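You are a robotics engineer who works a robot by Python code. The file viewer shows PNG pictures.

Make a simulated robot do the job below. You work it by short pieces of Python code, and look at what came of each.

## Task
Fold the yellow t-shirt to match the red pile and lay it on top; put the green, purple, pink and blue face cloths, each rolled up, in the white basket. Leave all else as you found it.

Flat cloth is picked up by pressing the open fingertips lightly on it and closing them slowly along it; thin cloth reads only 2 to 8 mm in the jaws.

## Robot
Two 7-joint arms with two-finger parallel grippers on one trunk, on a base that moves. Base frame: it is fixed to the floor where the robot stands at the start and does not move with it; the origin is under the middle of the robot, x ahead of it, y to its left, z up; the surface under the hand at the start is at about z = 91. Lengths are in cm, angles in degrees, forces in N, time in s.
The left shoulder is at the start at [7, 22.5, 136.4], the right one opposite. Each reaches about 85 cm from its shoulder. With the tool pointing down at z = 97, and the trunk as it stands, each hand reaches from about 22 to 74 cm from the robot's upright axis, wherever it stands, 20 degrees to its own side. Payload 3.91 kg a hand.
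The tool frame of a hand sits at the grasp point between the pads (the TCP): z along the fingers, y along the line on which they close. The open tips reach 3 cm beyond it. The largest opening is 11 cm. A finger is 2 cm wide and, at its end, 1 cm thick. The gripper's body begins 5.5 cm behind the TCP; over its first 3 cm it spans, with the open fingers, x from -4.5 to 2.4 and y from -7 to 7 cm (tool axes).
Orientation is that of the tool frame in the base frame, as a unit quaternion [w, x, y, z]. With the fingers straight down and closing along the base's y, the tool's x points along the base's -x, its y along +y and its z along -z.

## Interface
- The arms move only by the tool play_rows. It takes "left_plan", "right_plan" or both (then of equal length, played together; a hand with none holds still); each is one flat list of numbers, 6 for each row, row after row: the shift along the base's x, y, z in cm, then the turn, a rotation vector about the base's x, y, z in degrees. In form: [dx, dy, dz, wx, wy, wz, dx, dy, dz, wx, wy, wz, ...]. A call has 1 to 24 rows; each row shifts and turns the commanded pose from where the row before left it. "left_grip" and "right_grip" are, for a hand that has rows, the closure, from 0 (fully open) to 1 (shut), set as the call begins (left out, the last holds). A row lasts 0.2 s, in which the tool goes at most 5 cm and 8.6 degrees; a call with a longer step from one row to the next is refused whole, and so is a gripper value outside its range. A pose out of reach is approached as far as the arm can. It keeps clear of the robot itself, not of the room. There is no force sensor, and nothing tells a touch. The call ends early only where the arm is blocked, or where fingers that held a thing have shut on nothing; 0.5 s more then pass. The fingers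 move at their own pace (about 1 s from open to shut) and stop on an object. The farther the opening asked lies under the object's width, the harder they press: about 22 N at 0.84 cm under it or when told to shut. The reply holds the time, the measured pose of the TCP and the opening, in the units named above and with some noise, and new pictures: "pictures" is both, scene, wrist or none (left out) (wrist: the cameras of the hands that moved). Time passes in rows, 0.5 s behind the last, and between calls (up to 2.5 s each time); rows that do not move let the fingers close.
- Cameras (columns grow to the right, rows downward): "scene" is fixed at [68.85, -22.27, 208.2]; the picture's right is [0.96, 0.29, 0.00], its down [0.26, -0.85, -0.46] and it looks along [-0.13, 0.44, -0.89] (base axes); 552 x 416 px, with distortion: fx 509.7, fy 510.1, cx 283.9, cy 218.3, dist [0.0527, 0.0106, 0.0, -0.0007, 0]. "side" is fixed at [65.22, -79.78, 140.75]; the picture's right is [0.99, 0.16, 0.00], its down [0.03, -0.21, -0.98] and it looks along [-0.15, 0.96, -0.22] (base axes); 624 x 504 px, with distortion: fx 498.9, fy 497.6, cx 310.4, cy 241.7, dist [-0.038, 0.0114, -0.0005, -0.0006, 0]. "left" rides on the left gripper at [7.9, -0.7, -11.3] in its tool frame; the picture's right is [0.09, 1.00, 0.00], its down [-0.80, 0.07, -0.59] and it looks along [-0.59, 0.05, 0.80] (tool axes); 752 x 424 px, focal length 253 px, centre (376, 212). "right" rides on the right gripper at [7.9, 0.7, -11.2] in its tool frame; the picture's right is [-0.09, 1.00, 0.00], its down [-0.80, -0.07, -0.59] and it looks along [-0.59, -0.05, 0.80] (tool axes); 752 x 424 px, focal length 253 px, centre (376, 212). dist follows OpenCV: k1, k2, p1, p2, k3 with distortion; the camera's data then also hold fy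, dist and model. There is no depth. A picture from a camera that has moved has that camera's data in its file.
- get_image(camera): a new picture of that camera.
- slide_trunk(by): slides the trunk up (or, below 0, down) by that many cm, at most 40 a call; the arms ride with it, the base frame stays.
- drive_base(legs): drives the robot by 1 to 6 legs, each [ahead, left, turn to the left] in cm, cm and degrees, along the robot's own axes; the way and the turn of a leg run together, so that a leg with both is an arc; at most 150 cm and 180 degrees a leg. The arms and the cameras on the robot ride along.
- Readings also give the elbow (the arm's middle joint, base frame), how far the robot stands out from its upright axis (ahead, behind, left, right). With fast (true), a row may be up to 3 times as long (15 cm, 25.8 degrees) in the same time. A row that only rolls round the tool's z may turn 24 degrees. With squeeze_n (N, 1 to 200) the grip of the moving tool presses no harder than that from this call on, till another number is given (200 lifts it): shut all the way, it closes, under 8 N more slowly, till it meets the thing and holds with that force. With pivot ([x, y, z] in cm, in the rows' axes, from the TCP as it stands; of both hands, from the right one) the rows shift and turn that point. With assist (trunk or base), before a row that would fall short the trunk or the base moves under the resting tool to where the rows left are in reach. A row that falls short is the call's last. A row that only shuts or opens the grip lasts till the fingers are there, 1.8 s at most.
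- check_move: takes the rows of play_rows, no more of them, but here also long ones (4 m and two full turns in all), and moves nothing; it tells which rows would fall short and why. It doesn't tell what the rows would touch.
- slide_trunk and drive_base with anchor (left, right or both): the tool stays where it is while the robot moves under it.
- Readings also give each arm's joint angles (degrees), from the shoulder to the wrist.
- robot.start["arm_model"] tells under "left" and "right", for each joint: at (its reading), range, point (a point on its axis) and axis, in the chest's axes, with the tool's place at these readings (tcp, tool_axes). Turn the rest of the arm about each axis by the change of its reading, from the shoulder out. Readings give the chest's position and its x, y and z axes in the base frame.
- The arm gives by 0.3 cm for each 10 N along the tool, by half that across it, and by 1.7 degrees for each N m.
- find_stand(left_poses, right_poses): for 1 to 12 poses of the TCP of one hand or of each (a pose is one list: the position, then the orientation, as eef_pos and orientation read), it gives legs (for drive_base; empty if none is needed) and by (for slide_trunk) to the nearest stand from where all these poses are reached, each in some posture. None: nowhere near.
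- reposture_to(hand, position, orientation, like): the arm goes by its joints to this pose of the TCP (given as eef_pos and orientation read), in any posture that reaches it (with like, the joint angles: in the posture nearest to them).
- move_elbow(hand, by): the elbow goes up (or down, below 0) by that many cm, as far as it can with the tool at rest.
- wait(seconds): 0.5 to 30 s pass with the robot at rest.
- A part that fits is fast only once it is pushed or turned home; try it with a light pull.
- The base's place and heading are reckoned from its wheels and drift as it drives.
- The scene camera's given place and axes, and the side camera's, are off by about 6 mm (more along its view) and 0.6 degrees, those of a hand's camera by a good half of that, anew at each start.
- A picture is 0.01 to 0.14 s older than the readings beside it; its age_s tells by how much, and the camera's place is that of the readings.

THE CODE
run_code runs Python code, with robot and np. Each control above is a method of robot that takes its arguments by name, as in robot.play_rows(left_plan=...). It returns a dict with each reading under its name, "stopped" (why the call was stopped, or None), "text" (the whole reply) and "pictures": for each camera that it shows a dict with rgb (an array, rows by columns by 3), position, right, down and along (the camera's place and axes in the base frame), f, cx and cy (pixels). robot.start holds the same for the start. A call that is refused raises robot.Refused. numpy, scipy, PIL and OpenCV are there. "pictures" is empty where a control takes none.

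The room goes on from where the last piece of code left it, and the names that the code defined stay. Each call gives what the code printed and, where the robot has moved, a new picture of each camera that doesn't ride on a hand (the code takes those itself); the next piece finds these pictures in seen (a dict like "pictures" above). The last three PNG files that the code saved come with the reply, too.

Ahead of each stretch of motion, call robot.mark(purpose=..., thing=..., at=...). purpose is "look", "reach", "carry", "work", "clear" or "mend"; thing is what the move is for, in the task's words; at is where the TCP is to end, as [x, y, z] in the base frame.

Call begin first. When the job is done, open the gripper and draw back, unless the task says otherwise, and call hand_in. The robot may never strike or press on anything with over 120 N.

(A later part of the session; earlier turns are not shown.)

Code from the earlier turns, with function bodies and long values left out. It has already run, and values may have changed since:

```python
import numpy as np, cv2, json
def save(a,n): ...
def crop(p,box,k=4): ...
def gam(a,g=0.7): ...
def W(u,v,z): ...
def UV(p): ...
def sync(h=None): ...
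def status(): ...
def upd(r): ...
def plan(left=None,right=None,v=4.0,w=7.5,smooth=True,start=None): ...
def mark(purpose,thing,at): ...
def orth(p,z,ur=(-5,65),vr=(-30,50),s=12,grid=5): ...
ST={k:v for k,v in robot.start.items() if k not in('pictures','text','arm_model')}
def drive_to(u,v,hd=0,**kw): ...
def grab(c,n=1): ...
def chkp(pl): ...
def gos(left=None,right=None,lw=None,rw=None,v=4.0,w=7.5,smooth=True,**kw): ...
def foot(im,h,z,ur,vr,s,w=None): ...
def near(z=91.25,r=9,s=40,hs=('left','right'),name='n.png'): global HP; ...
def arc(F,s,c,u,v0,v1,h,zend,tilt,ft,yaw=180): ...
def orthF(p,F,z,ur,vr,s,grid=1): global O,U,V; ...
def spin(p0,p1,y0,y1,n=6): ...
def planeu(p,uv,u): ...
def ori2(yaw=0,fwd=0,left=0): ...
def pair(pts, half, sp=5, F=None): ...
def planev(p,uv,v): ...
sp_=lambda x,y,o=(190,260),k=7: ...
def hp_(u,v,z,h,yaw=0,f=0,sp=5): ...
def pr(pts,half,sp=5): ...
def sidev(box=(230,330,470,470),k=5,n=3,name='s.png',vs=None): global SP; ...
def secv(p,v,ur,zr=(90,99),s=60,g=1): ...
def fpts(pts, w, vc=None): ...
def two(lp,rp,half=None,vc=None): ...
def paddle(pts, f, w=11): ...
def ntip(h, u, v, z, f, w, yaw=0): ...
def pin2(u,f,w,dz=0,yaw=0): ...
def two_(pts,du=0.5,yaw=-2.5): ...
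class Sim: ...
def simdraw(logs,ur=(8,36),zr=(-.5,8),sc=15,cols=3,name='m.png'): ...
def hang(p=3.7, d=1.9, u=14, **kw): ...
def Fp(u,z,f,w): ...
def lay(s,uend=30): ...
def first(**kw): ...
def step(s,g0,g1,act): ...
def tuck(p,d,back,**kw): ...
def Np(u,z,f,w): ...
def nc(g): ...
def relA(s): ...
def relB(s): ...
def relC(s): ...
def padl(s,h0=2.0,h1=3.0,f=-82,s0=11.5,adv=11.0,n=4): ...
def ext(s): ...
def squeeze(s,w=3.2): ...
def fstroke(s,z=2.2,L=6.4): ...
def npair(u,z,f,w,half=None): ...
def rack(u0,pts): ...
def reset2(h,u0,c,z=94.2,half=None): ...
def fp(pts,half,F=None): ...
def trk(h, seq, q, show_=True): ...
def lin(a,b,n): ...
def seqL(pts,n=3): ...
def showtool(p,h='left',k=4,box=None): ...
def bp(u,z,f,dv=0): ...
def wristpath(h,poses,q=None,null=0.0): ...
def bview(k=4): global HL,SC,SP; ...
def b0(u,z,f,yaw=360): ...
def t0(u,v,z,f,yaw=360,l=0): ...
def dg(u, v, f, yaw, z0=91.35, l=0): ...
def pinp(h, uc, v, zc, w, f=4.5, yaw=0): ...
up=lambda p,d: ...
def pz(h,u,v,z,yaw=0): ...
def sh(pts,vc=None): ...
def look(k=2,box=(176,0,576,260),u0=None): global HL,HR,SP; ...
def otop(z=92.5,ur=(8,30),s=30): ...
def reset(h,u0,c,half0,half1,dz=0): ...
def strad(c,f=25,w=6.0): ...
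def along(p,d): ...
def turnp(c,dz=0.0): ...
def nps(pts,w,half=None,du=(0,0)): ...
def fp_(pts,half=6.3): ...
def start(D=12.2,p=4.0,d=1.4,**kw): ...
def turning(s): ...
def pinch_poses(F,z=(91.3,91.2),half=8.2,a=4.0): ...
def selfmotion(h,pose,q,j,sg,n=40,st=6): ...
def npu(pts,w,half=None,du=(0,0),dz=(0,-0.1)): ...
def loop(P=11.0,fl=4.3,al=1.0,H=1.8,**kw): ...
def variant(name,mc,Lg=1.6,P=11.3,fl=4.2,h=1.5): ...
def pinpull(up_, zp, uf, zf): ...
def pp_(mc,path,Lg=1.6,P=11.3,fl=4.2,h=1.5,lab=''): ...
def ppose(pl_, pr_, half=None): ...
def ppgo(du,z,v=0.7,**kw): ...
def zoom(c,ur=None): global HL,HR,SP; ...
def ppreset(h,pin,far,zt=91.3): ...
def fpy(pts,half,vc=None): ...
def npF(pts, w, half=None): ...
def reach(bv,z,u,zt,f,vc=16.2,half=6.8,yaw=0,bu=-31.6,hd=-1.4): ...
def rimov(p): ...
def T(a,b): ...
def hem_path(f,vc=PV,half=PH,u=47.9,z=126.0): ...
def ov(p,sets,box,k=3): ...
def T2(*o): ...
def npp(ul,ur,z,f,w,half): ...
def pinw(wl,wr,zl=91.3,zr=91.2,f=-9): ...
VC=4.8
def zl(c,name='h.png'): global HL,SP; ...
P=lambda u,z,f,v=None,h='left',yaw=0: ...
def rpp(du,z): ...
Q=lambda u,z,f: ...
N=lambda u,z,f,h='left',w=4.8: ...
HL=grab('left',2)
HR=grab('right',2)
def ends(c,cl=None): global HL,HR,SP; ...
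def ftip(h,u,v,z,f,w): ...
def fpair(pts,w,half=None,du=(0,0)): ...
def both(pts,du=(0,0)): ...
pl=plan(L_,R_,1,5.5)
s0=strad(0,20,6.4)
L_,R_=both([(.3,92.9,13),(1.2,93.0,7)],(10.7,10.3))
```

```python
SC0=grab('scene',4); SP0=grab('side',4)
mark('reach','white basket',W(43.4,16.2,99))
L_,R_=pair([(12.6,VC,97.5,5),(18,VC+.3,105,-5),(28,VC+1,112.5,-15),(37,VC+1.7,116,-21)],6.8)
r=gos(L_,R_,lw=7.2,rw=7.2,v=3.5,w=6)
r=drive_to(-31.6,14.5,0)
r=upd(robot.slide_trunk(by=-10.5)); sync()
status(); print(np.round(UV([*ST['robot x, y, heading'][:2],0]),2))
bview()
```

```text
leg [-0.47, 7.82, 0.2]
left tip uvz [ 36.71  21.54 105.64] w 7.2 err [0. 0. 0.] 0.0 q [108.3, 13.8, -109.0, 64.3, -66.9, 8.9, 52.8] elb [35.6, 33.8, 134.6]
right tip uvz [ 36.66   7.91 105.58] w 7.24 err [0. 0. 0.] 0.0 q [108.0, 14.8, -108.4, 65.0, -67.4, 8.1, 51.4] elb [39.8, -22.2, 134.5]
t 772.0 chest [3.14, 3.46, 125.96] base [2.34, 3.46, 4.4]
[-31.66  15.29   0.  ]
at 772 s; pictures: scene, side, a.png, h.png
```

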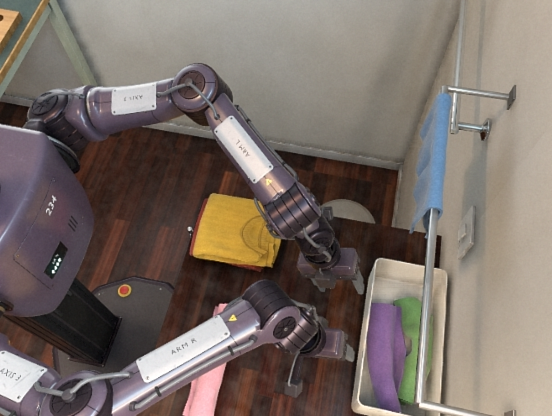

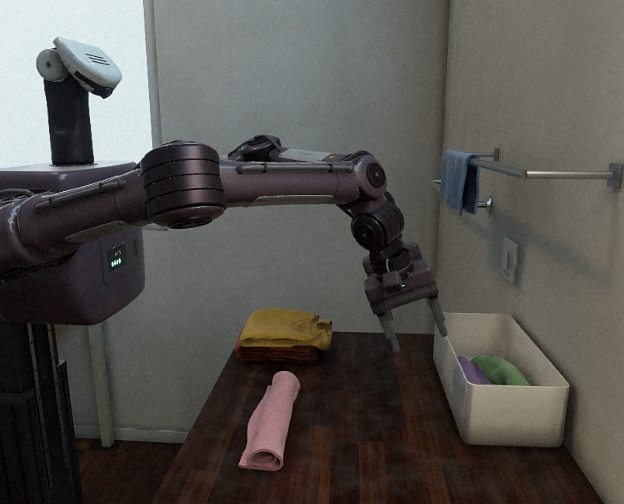

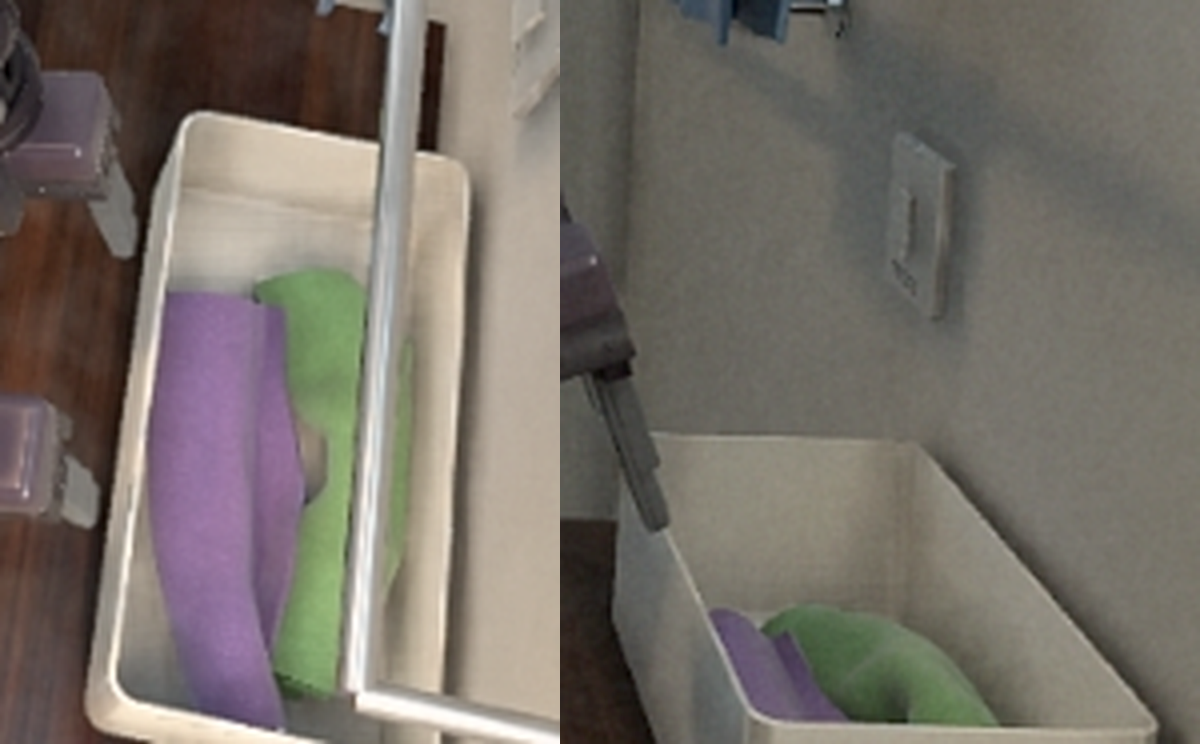

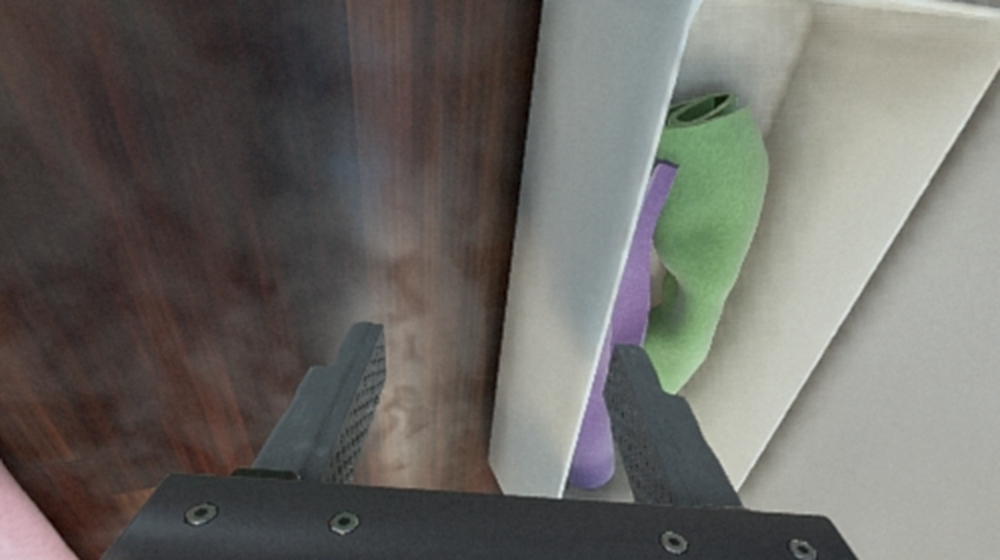

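```python
HL=grab('left',3); HR=grab('right',3); SC=grab('scene',2)
save(np.hstack([orth(HL,102,(38,62),(14,36),26,2),orth(HR,102,(38,62),(-4,18),26,2),orth(SC,102,(38,62),(8,36),26,2)]),'c.png')
save(np.hstack([orth(HL,91,(38,62),(14,36),26,2),orth(HR,91,(38,62),(-4,18),26,2)]),'b.png')
```

```text
at 772 s; pictures: c.png, b.png
```

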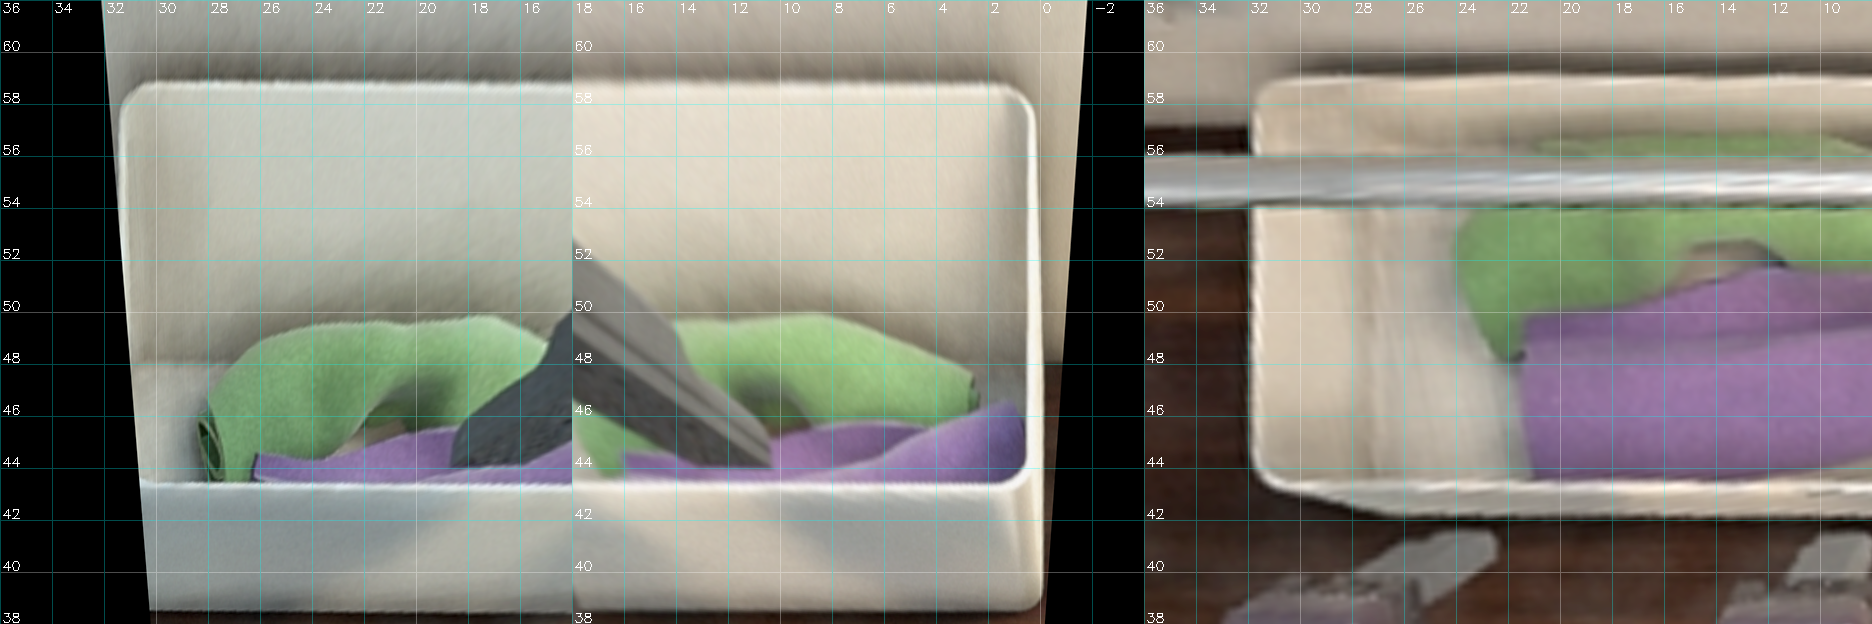

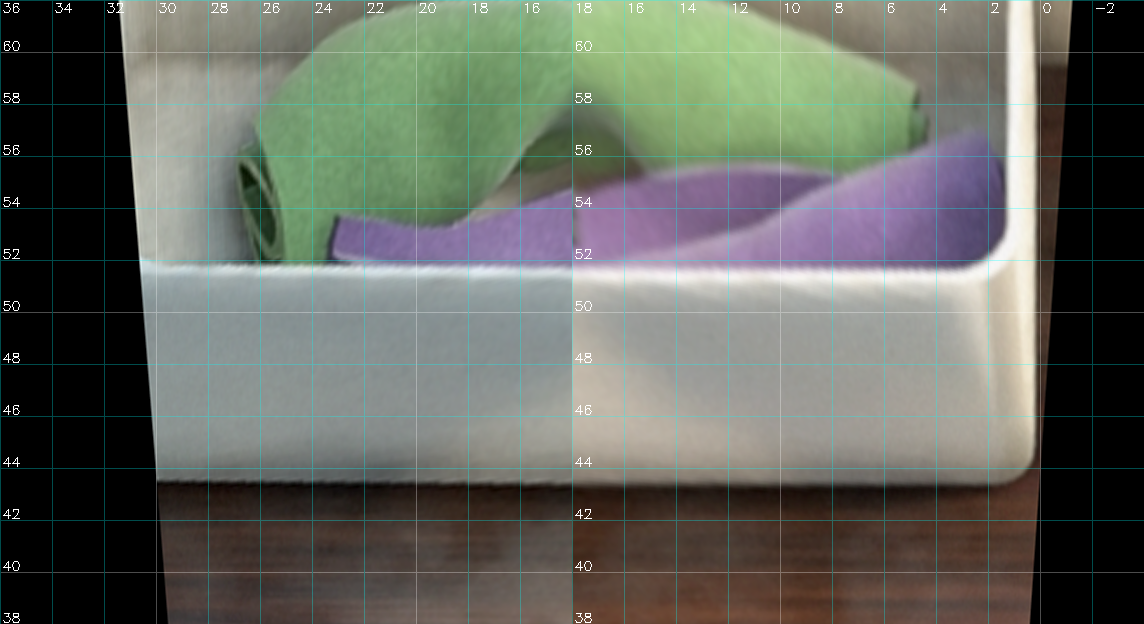

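```python
BC=15.8
def hook(pts,w,half=6.8,vc=None):
    vc=BC if vc is None else vc
    return [ftip('left',u,vc+half,z,f,w) for u,z,f in pts],[ftip('right',u,vc-half,z,f,w) for u,z,f in pts]
mark('reach','white basket',W(43.4,BC,98.3))
L_,R_=hook([(43.3,105.8,-21),(44.6,103,-20),(45.3,99,-19)],4)
r=gos(L_,R_,lw=4,rw=4,v=2,w=5)
mark('work','white basket',W(40.7,BC,98.3))
L_,R_=hook([(42.6,99,-17)],4)
r=gos(L_,R_,v=.6,w=5)
status()
SP=grab('side',2)
save(np.hstack([secv(SP0,.3,(38,62),(88,106),30),secv(SP,.3,(38,62),(88,106),30)]),'c.png')
```

```text
left tip uvz [40.66 22.73 98.34] w 4.01 err [-0.04  0.14 -0.07] 0.1 q [98.1, 4.1, -112.7, 40.5, -63.9, 14.9, 41.4] elb [37.5, 28.9, 129.4]
right tip uvz [40.68  9.17 98.35] w 4.03 err [-0.04  0.17 -0.07] 0.4 q [97.8, 0.9, -113.5, 37.9, -63.9, 15.6, 41.8] elb [40.9, -14.9, 129.3]
t 776.5 chest [3.25, 3.49, 125.98] base [2.34, 3.46, 4.4]
at 777 s; pictures: scene, side, c.png
```

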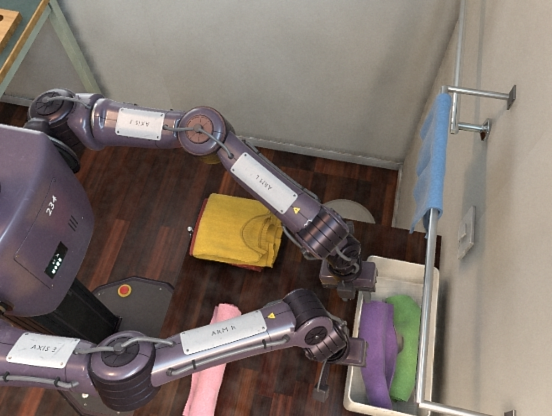

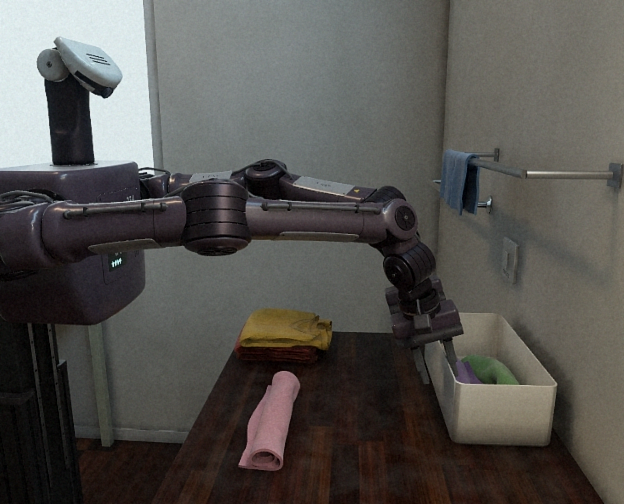

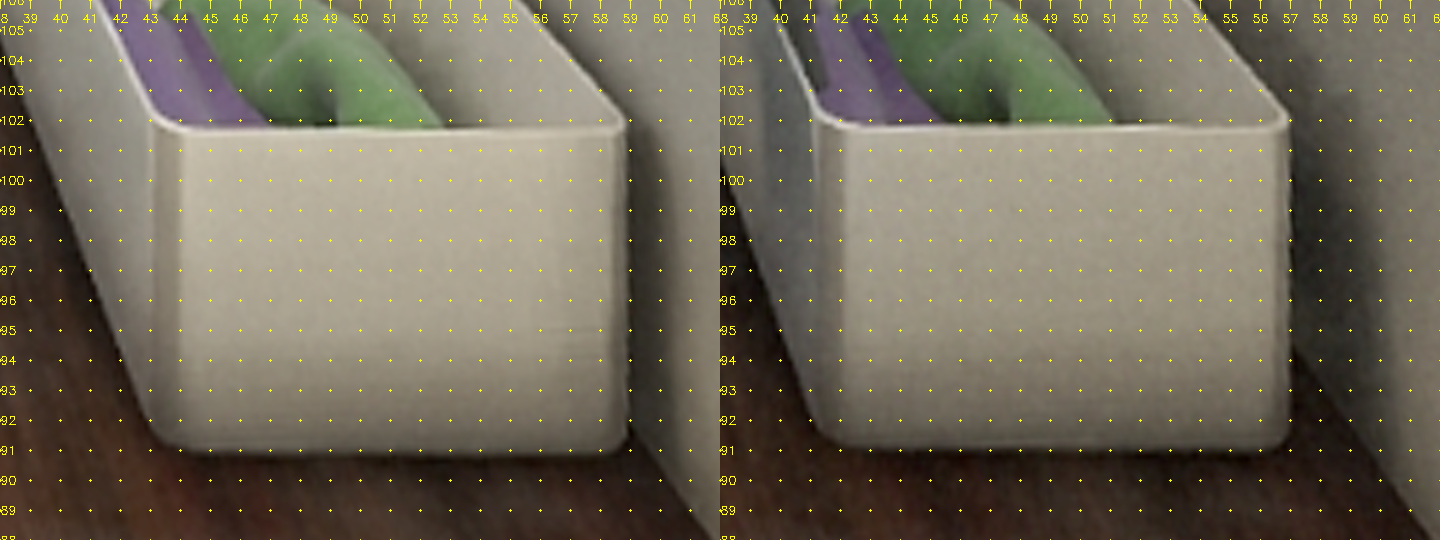

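```python
SC=grab('scene',3)
save(np.hstack([orth(SC,93,(0,30),(14,48),26,2),orth(SC,97,(0,30),(14,48),26,2)]),'c.png')
for u_,f_ in[(26.8,15),(26.8,18),(26,18),(26,20),(31,5),(31,8),(36,-5)]:
    print(u_,f_,reach(15.29,126,u_,92.5,f_,vc=12.5,half=6.3,hd=0))
```

```text
26.8 15 ['l e0.02 J4 31 J5 -65 J6 65 front 33', 'r e0.00 J4 40 J5 -66 J6 58 front 34']
26.8 18 ['l e1.36 J4 39 J5 -56 J6 66 front 33', 'r e0.38 J4 32 J5 -70 J6 65 front 35']
26 18 ['l e0.44 J4 33 J5 -65 J6 66 front 33', 'r e0.00 J4 38 J5 -66 J6 65 front 34']
26 20 ['l e1.61 J4 43 J5 -53 J6 67 front 32', 'r e0.56 J4 32 J5 -73 J6 66 front 35']
31 5 ['l e0.00 J4 32 J5 -61 J6 52 front 34', 'r e0.00 J4 36 J5 -70 J6 42 front 35']
31 8 ['l e0.32 J4 26 J5 -60 J6 60 front 34', 'r e0.00 J4 33 J5 -62 J6 56 front 35']
36 -5 ['l e0.00 J4 26 J5 -56 J6 45 front 34', 'r e0.00 J4 28 J5 -67 J6 31 front 36']
at 777 s; pictures: c.png
```

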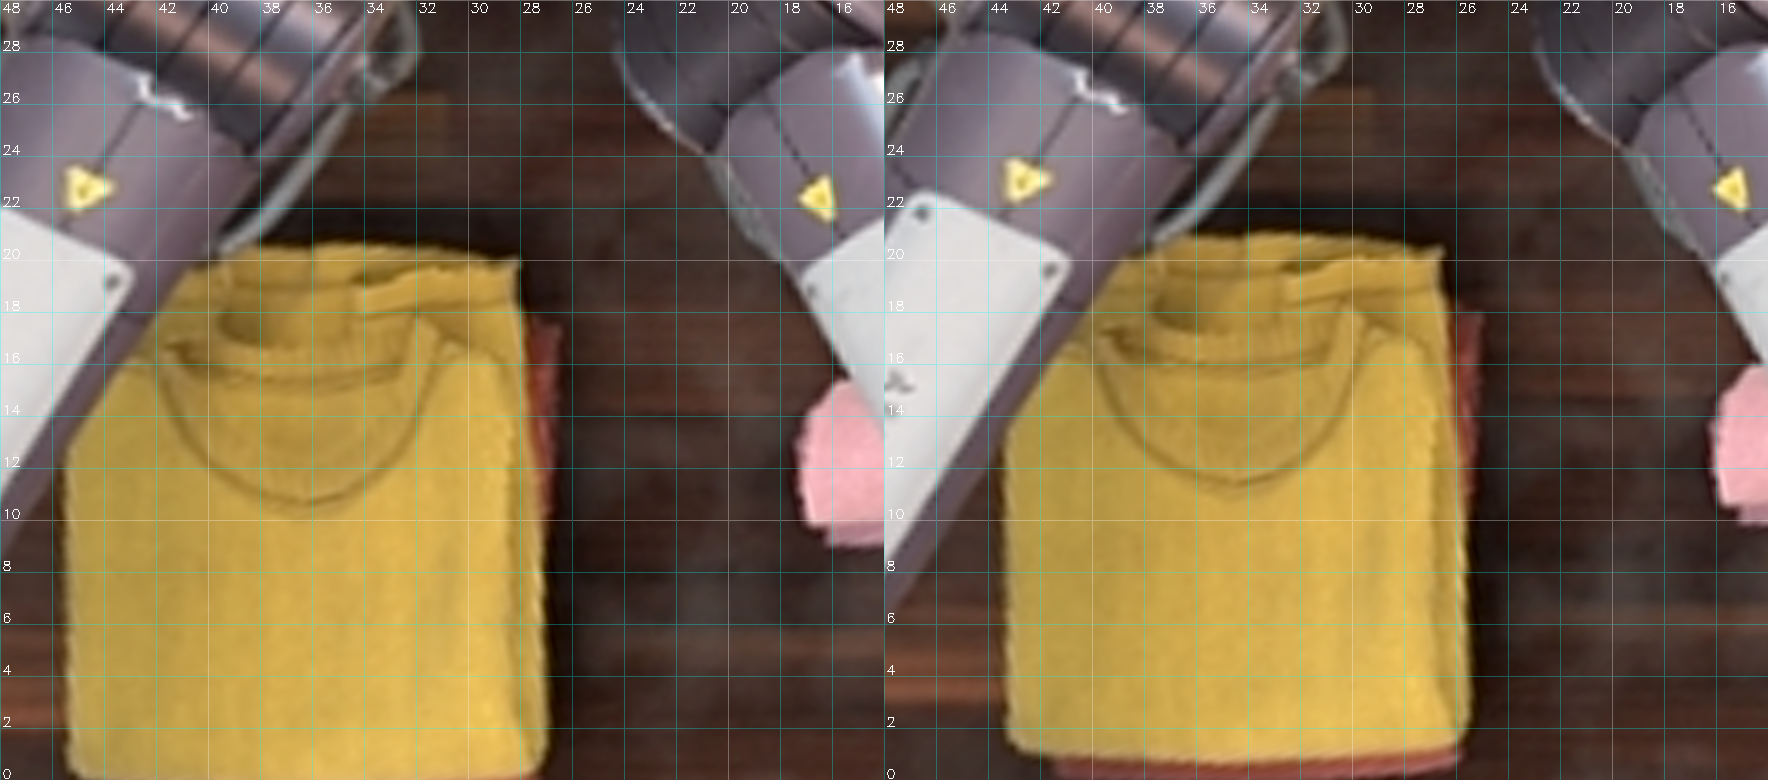

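```python
mark('work','white basket',W(20.6,BC,98.7))
L_,R_=hook([(37,98.9,-8),(31,98.8,0),(24.2,98.8,2)],4)
r=gos(L_,R_,v=2,w=5)
L_,R_=hook([(22.6,98.8,2)],4)
r=gos(L_,R_,v=.8,w=5)
status()
HL=grab('left',3); HR=grab('right',3); SC=grab('scene',2)
save(np.hstack([orth(HL,102,(17,41),(14,36),26,2),orth(HR,102,(17,41),(-4,18),26,2)]),'c.png')
save(np.hstack([gam(crop(HL,(176,0,626,330),2),.85),gam(crop(HR,(126,0,576,330),2),.85)]),'b.png')
```

```text
left tip uvz [20.64 22.77 98.77] w 4.01 err [ 0.02  0.16 -0.1 ] 0.2 q [107.8, 22.3, -111.5, 87.2, -72.4, 20.7, 65.3] elb [34.31, 38.1, 134.0]
right tip uvz [20.61  9.22 98.72] w 4.03 err [-0.02  0.21 -0.15] 0.3 q [106.9, 19.9, -110.4, 85.7, -72.5, 20.4, 66.1] elb [39.61, -24.8, 133.7]
t 781.2 chest [3.15, 3.47, 125.98] base [2.34, 3.46, 4.4]
at 781 s; pictures: scene, side, c.png, b.png
```

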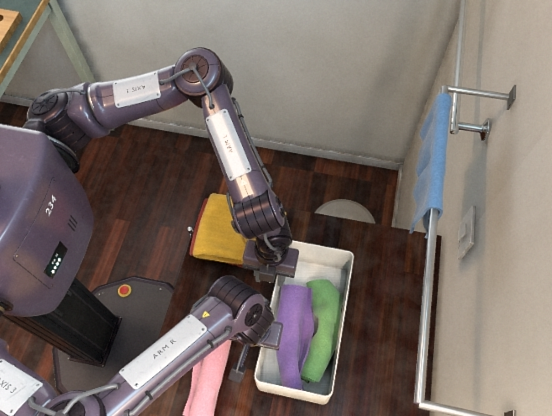

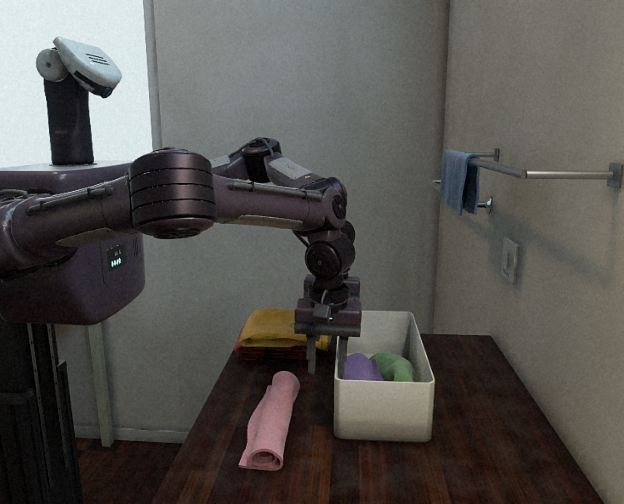

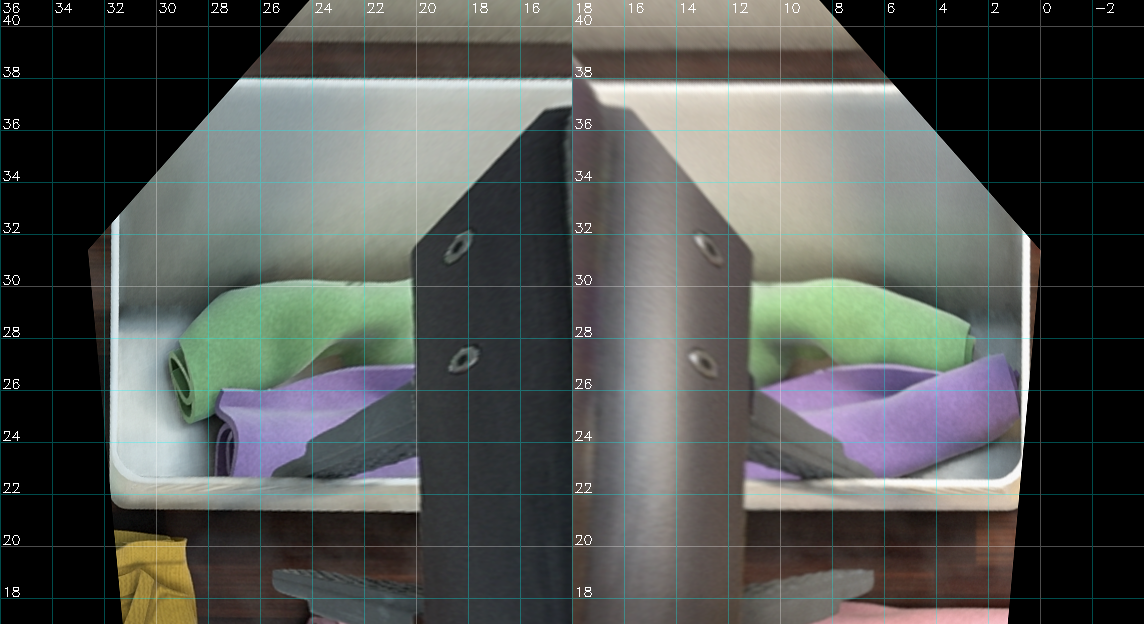

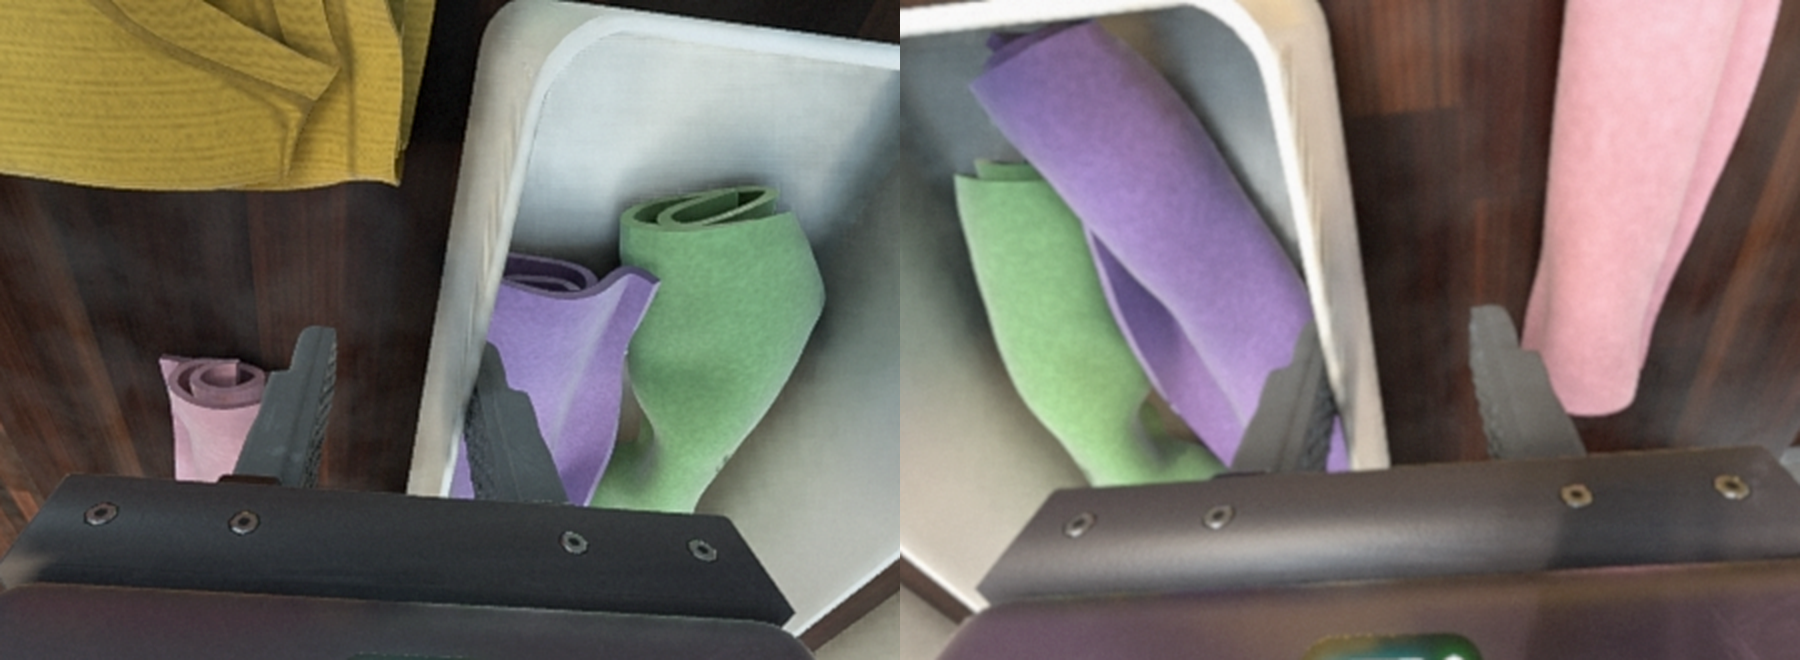

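```python
mark('reach','green face cloth',W(30,BC,104))
L_,R_=pair([(21.4,BC,101,1),(23,BC,104,0),(29.5,BC-.5,104.3,-2)],7.3)
r=gos(L_,R_,lw=5,rw=5,v=2.5,w=5)
status()
def bk(z=93.5,ur=(20,40),name='c.png',s=34):
    global HL,HR,SC
    HL=grab('left',3); HR=grab('right',3)
    save(np.hstack([gam(orth(HL,z,ur,(10,33),s,2),.9),gam(orth(HR,z,ur,(-1,22),s,2),.9)]),name)
    save(np.hstack([gam(crop(HL,(226,0,526,260),3),.85),gam(crop(HR,(226,0,526,260),3),.85)]),'b.png')
bk()
```

```text
left tip uvz [ 29.48  22.69 104.3 ] w 5.0 err [-0.01  0.08  0.  ] 0.3 q [113.1, 10.6, -118.8, 63.7, -72.5, 32.3, 53.7] elb [35.2, 32.3, 136.7]
right tip uvz [ 29.5    8.18 104.28] w 5.04 err [-0.01  0.17 -0.02] 0.3 q [113.1, 9.7, -118.9, 63.2, -72.1, 32.7, 53.8] elb [39.2, -19.7, 136.7]
t 783.0 chest [3.17, 3.46, 125.89] base [2.34, 3.46, 4.4]
at 783 s; pictures: scene, side, c.png, b.png
```

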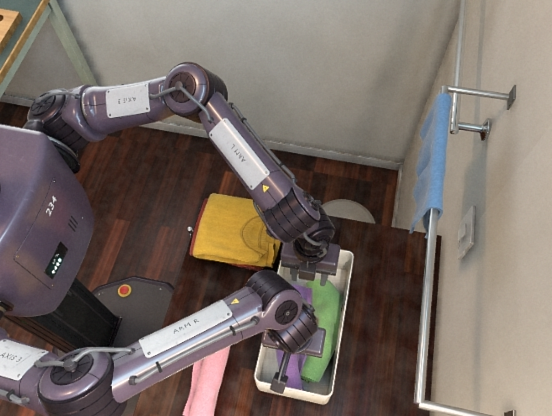

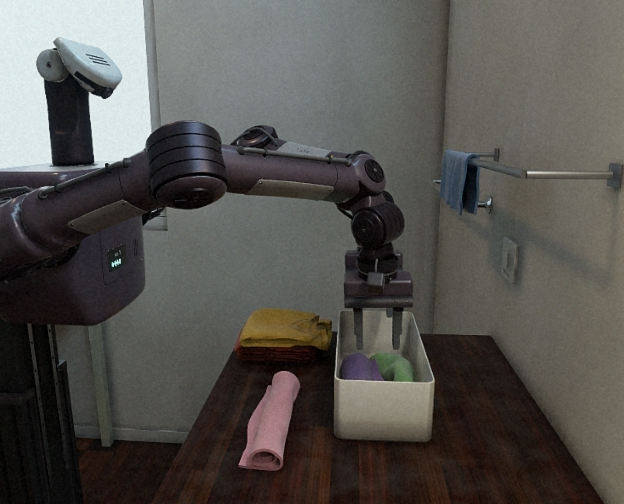

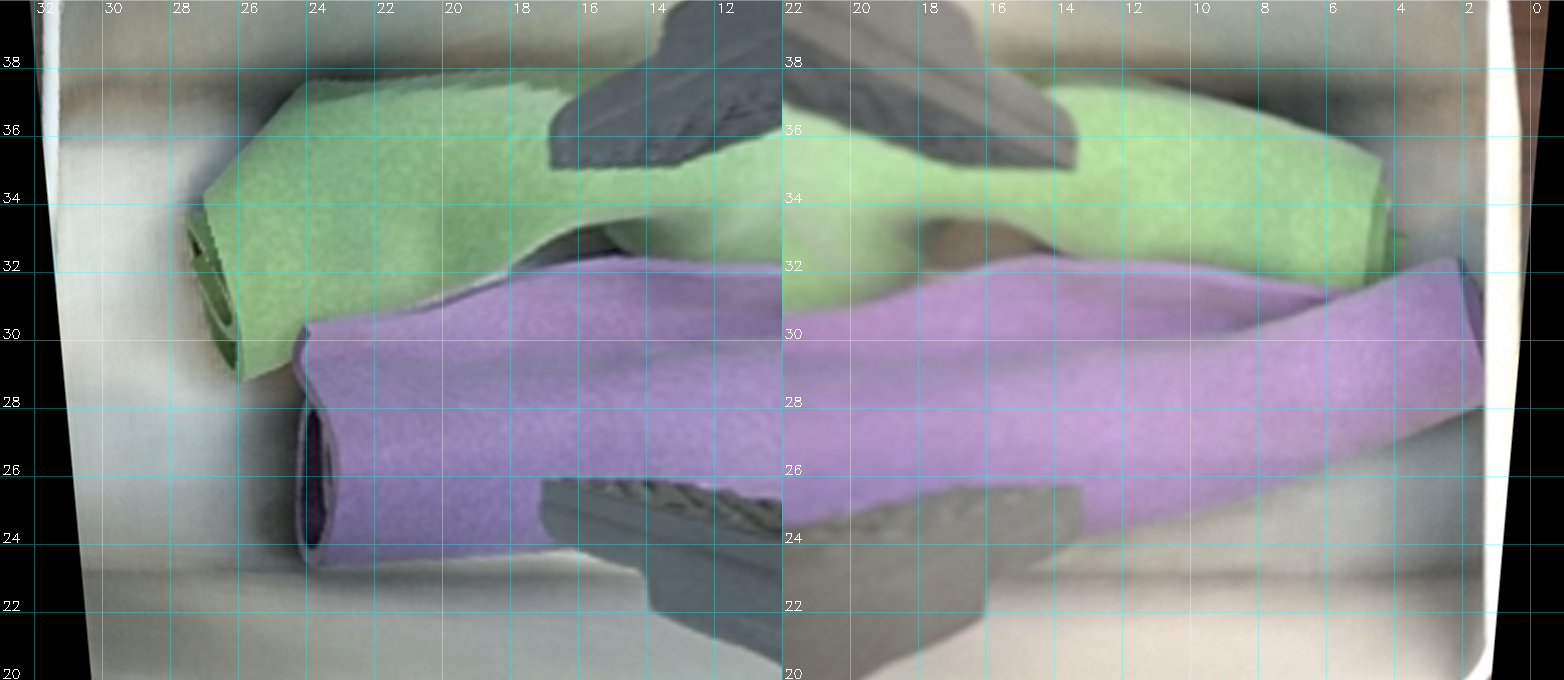

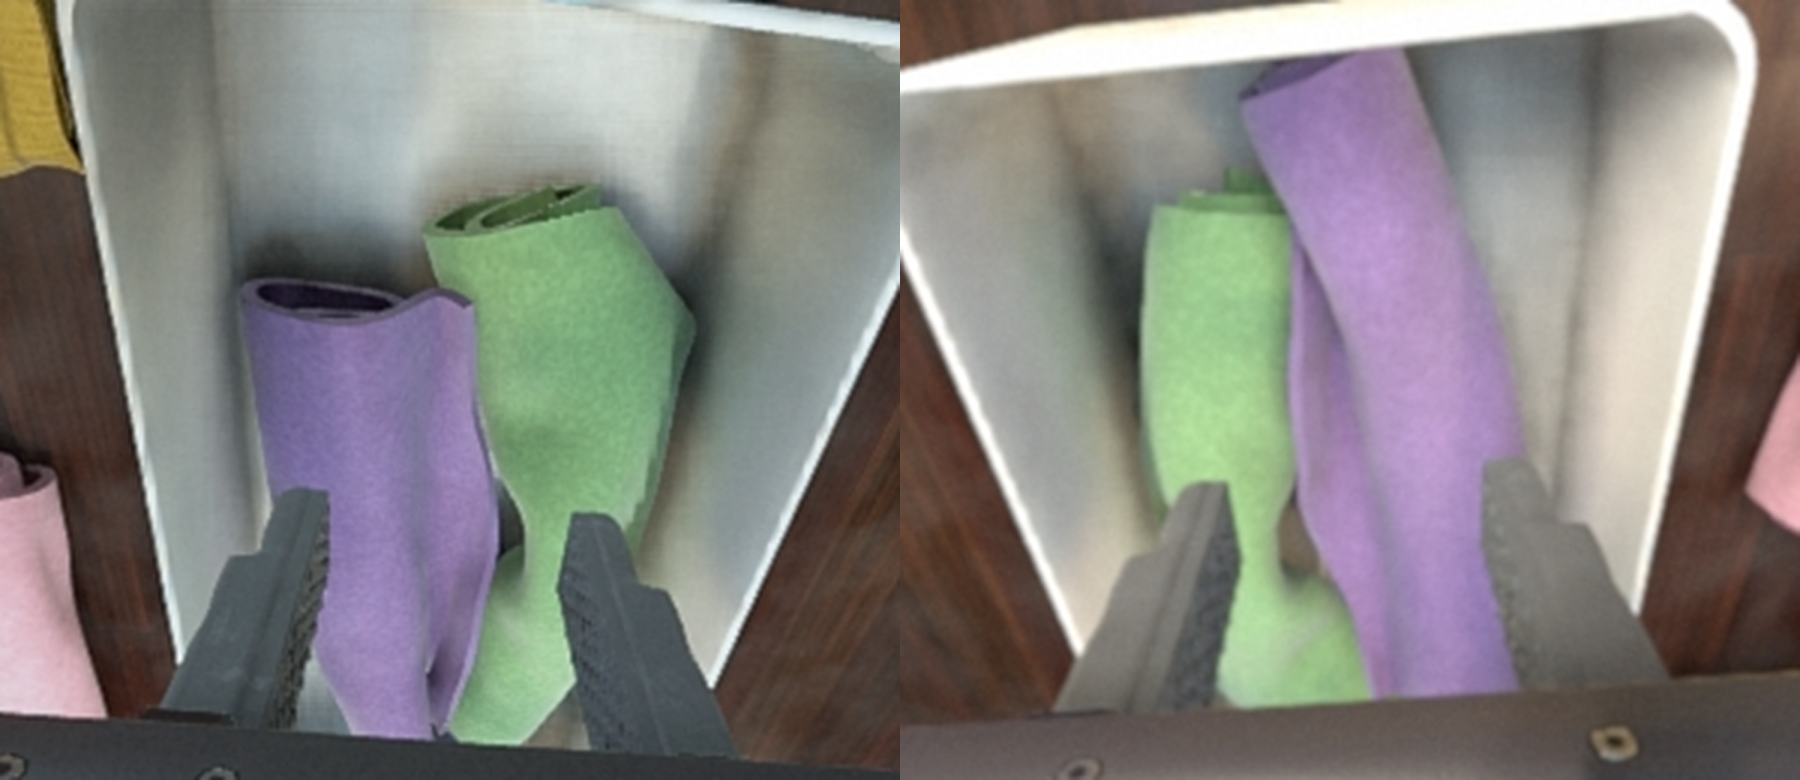

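```python
HL=grab('left',6); HR=grab('right',6); SP=grab('side',5); SC=grab('scene',4)
def st(im,g=.85):
    a=im.astype(float); lo,hi=np.percentile(a,.5),np.percentile(a,99.7); return (np.clip((a-lo)/(hi-lo),0,1)**g*255).astype(np.uint8)
save(np.hstack([st(crop(HL,(296,50,476,260),5)),st(crop(HR,(286,0,476,210),5))]),'b.png')
save(st(crop(SP,(330,335,440,400),12),.7),'a.png')
```

```text
at 783 s; pictures: b.png, a.png
```

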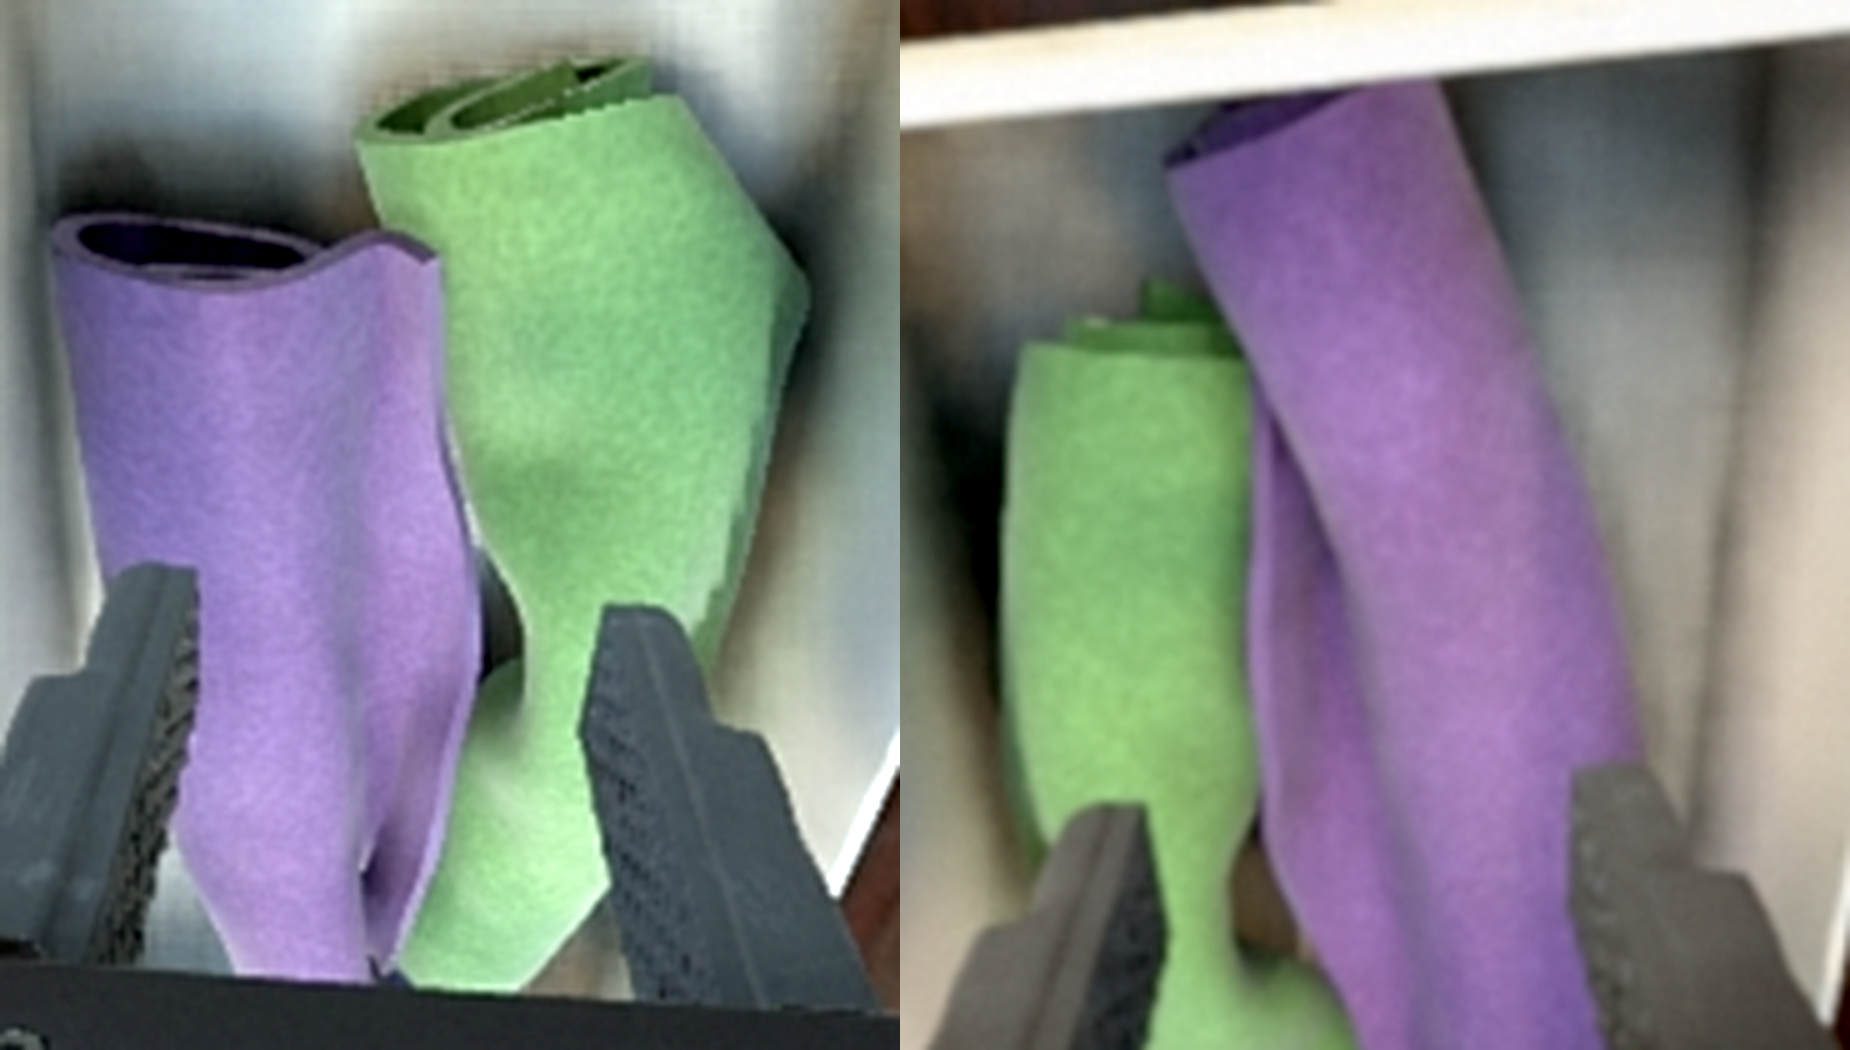

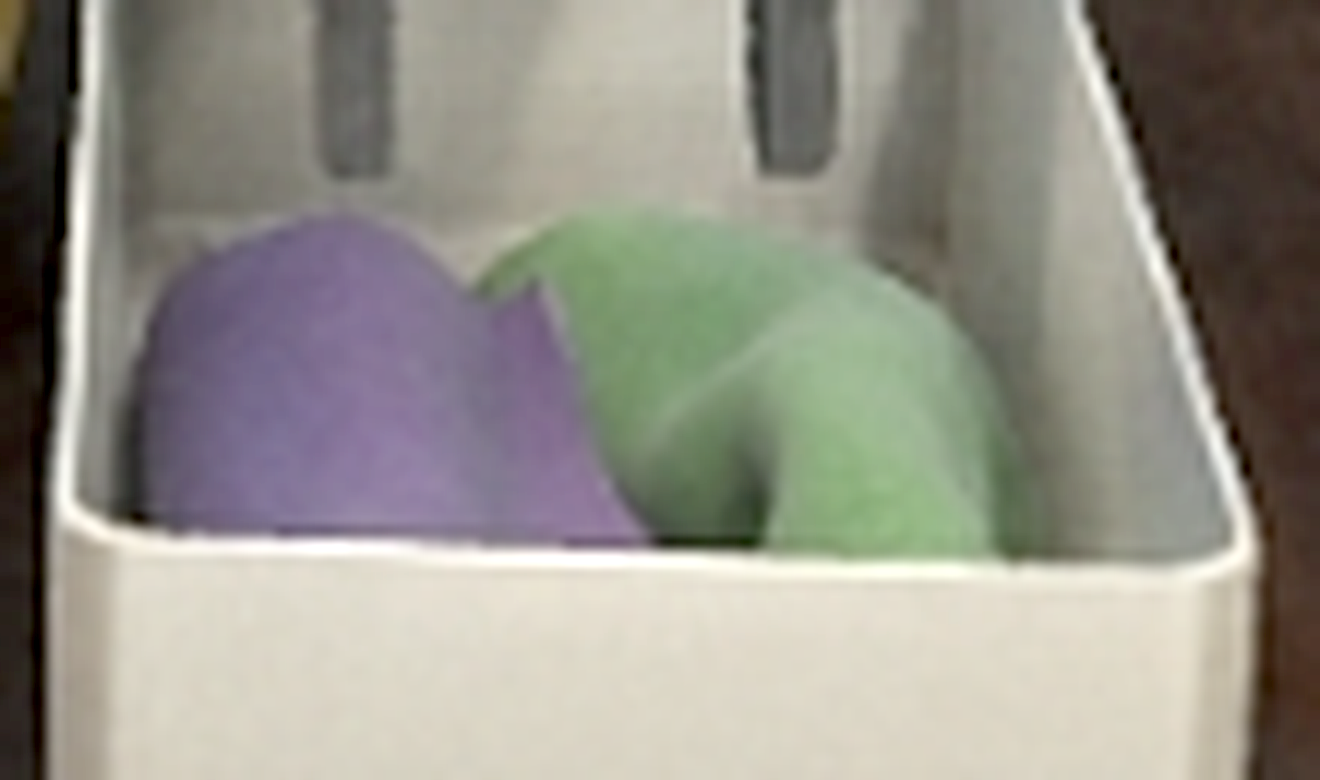

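```python
def ftip(h,u,v,z,f,w,yaw=0):
    a=np.radians(-f); y=np.radians(yaw); d=np.cos(a)*w/2
    return hp_(u-d*np.cos(y),v-d*np.sin(y),z-np.sin(a)*w/2,h,yaw,f)
for zt in(126,130):
  for u_,z_,f_ in[(26.3,92.7,15),(25,96.5,15),(25,96.5,18),(30.8,92.5,5)]:
    print(zt,u_,z_,f_,reach(15.29,zt,u_,z_,f_,vc=14.7,half=5.9,hd=0))
Lp=[ftip('left',u,20.7,z,f,5.2,2) for u,z,f in[(30.2,100,5),(29.1,96,13),(28.8,94.5,15),(28.8,92.1,15)]]
Rp=[ftip('right',u,9.1,z,f,5.4,y) for u,z,f,y in[(31,100,4,5),(30.3,96,11,9),(30.1,94.5,13,9),(30.1,92.1,13,9)]]
print(chkp(plan(Lp,Rp,2,5)))
```

```text
126 26.3 92.7 15 ['l e0.00 J4 40 J5 -63 J6 60 front 33', 'r e0.00 J4 41 J5 -65 J6 58 front 33']
126 25 96.5 15 ['l e0.00 J4 48 J5 -69 J6 56 front 32', 'r e0.00 J4 49 J5 -70 J6 55 front 32']
126 25 96.5 18 ['l e0.00 J4 46 J5 -62 J6 67 front 32', 'r e0.00 J4 46 J5 -64 J6 65 front 33']
126 30.8 92.5 5 ['l e0.00 J4 34 J5 -66 J6 47 front 34', 'r e0.00 J4 35 J5 -68 J6 45 front 34']
130 26.3 92.7 15 ['l e0.00 J4 36 J5 -60 J6 59 front 33', 'r e0.00 J4 36 J5 -63 J6 57 front 33']
130 25 96.5 15 ['l e0.00 J4 44 J5 -69 J6 52 front 33', 'r e0.00 J4 45 J5 -70 J6 51 front 33']
130 25 96.5 18 ['l e0.00 J4 42 J5 -62 J6 64 front 33', 'r e0.00 J4 42 J5 -64 J6 62 front 33']
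130 30.8 92.5 5 ['l e0.00 J4 30 J5 -61 J6 47 front 34', 'r e0.00 J4 30 J5 -64 J6 45 front 34']
True
at 783 s; pictures: scene, side
```

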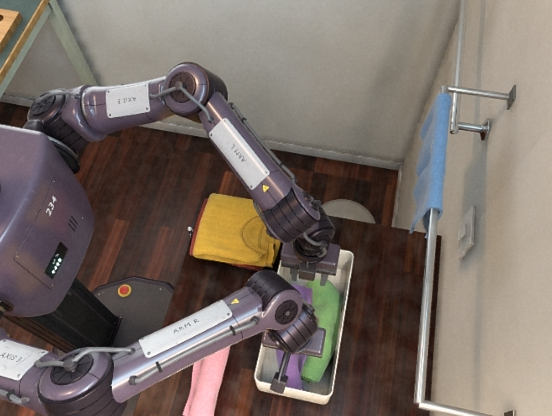

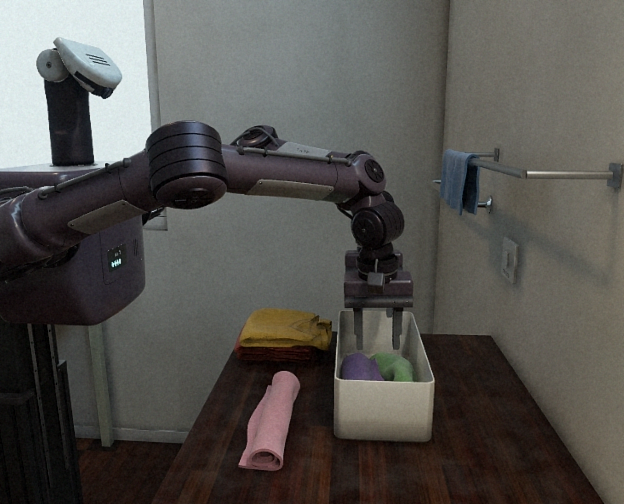

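```python
mark('mend','purple face cloth',W(26.3,14.7,92.7))
r=gos(Lp[:2],Rp[:2],lw=5.2,rw=5.4,v=2,w=5)
status()
def bz(name='b.png'):
    global HL,HR
    HL=grab('left',4); HR=grab('right',4)
    save(np.hstack([st(crop(HL,(266,30,486,270),4)),st(crop(HR,(266,0,486,240),4))]),name)
bz()
save(np.hstack([gam(orth(HL,94,(20,40),(10,33),34,2),.9),gam(orth(HR,94,(20,40),(-1,22),34,2),.9)]),'c.png')
```

```text
left tip uvz [26.61 20.71 96.52] w 5.31 err [ 0.03  0.1  -0.07] 0.1 q [110.6, -2.4, -143.2, 57.5, -50.5, 58.3, 68.9] elb [36.5, 26.1, 135.0]
right tip uvz [27.79  8.91 96.38] w 5.44 err [ 0.08  0.22 -0.13] 0.3 q [102.4, -5.2, -133.4, 41.6, -74.1, 51.5, 36.7] elb [40.2, -12.1, 131.0]
t 785.9 chest [3.22, 3.45, 125.94] base [2.33, 3.46, 4.4]
at 786 s; pictures: scene, side, b.png, c.png
```

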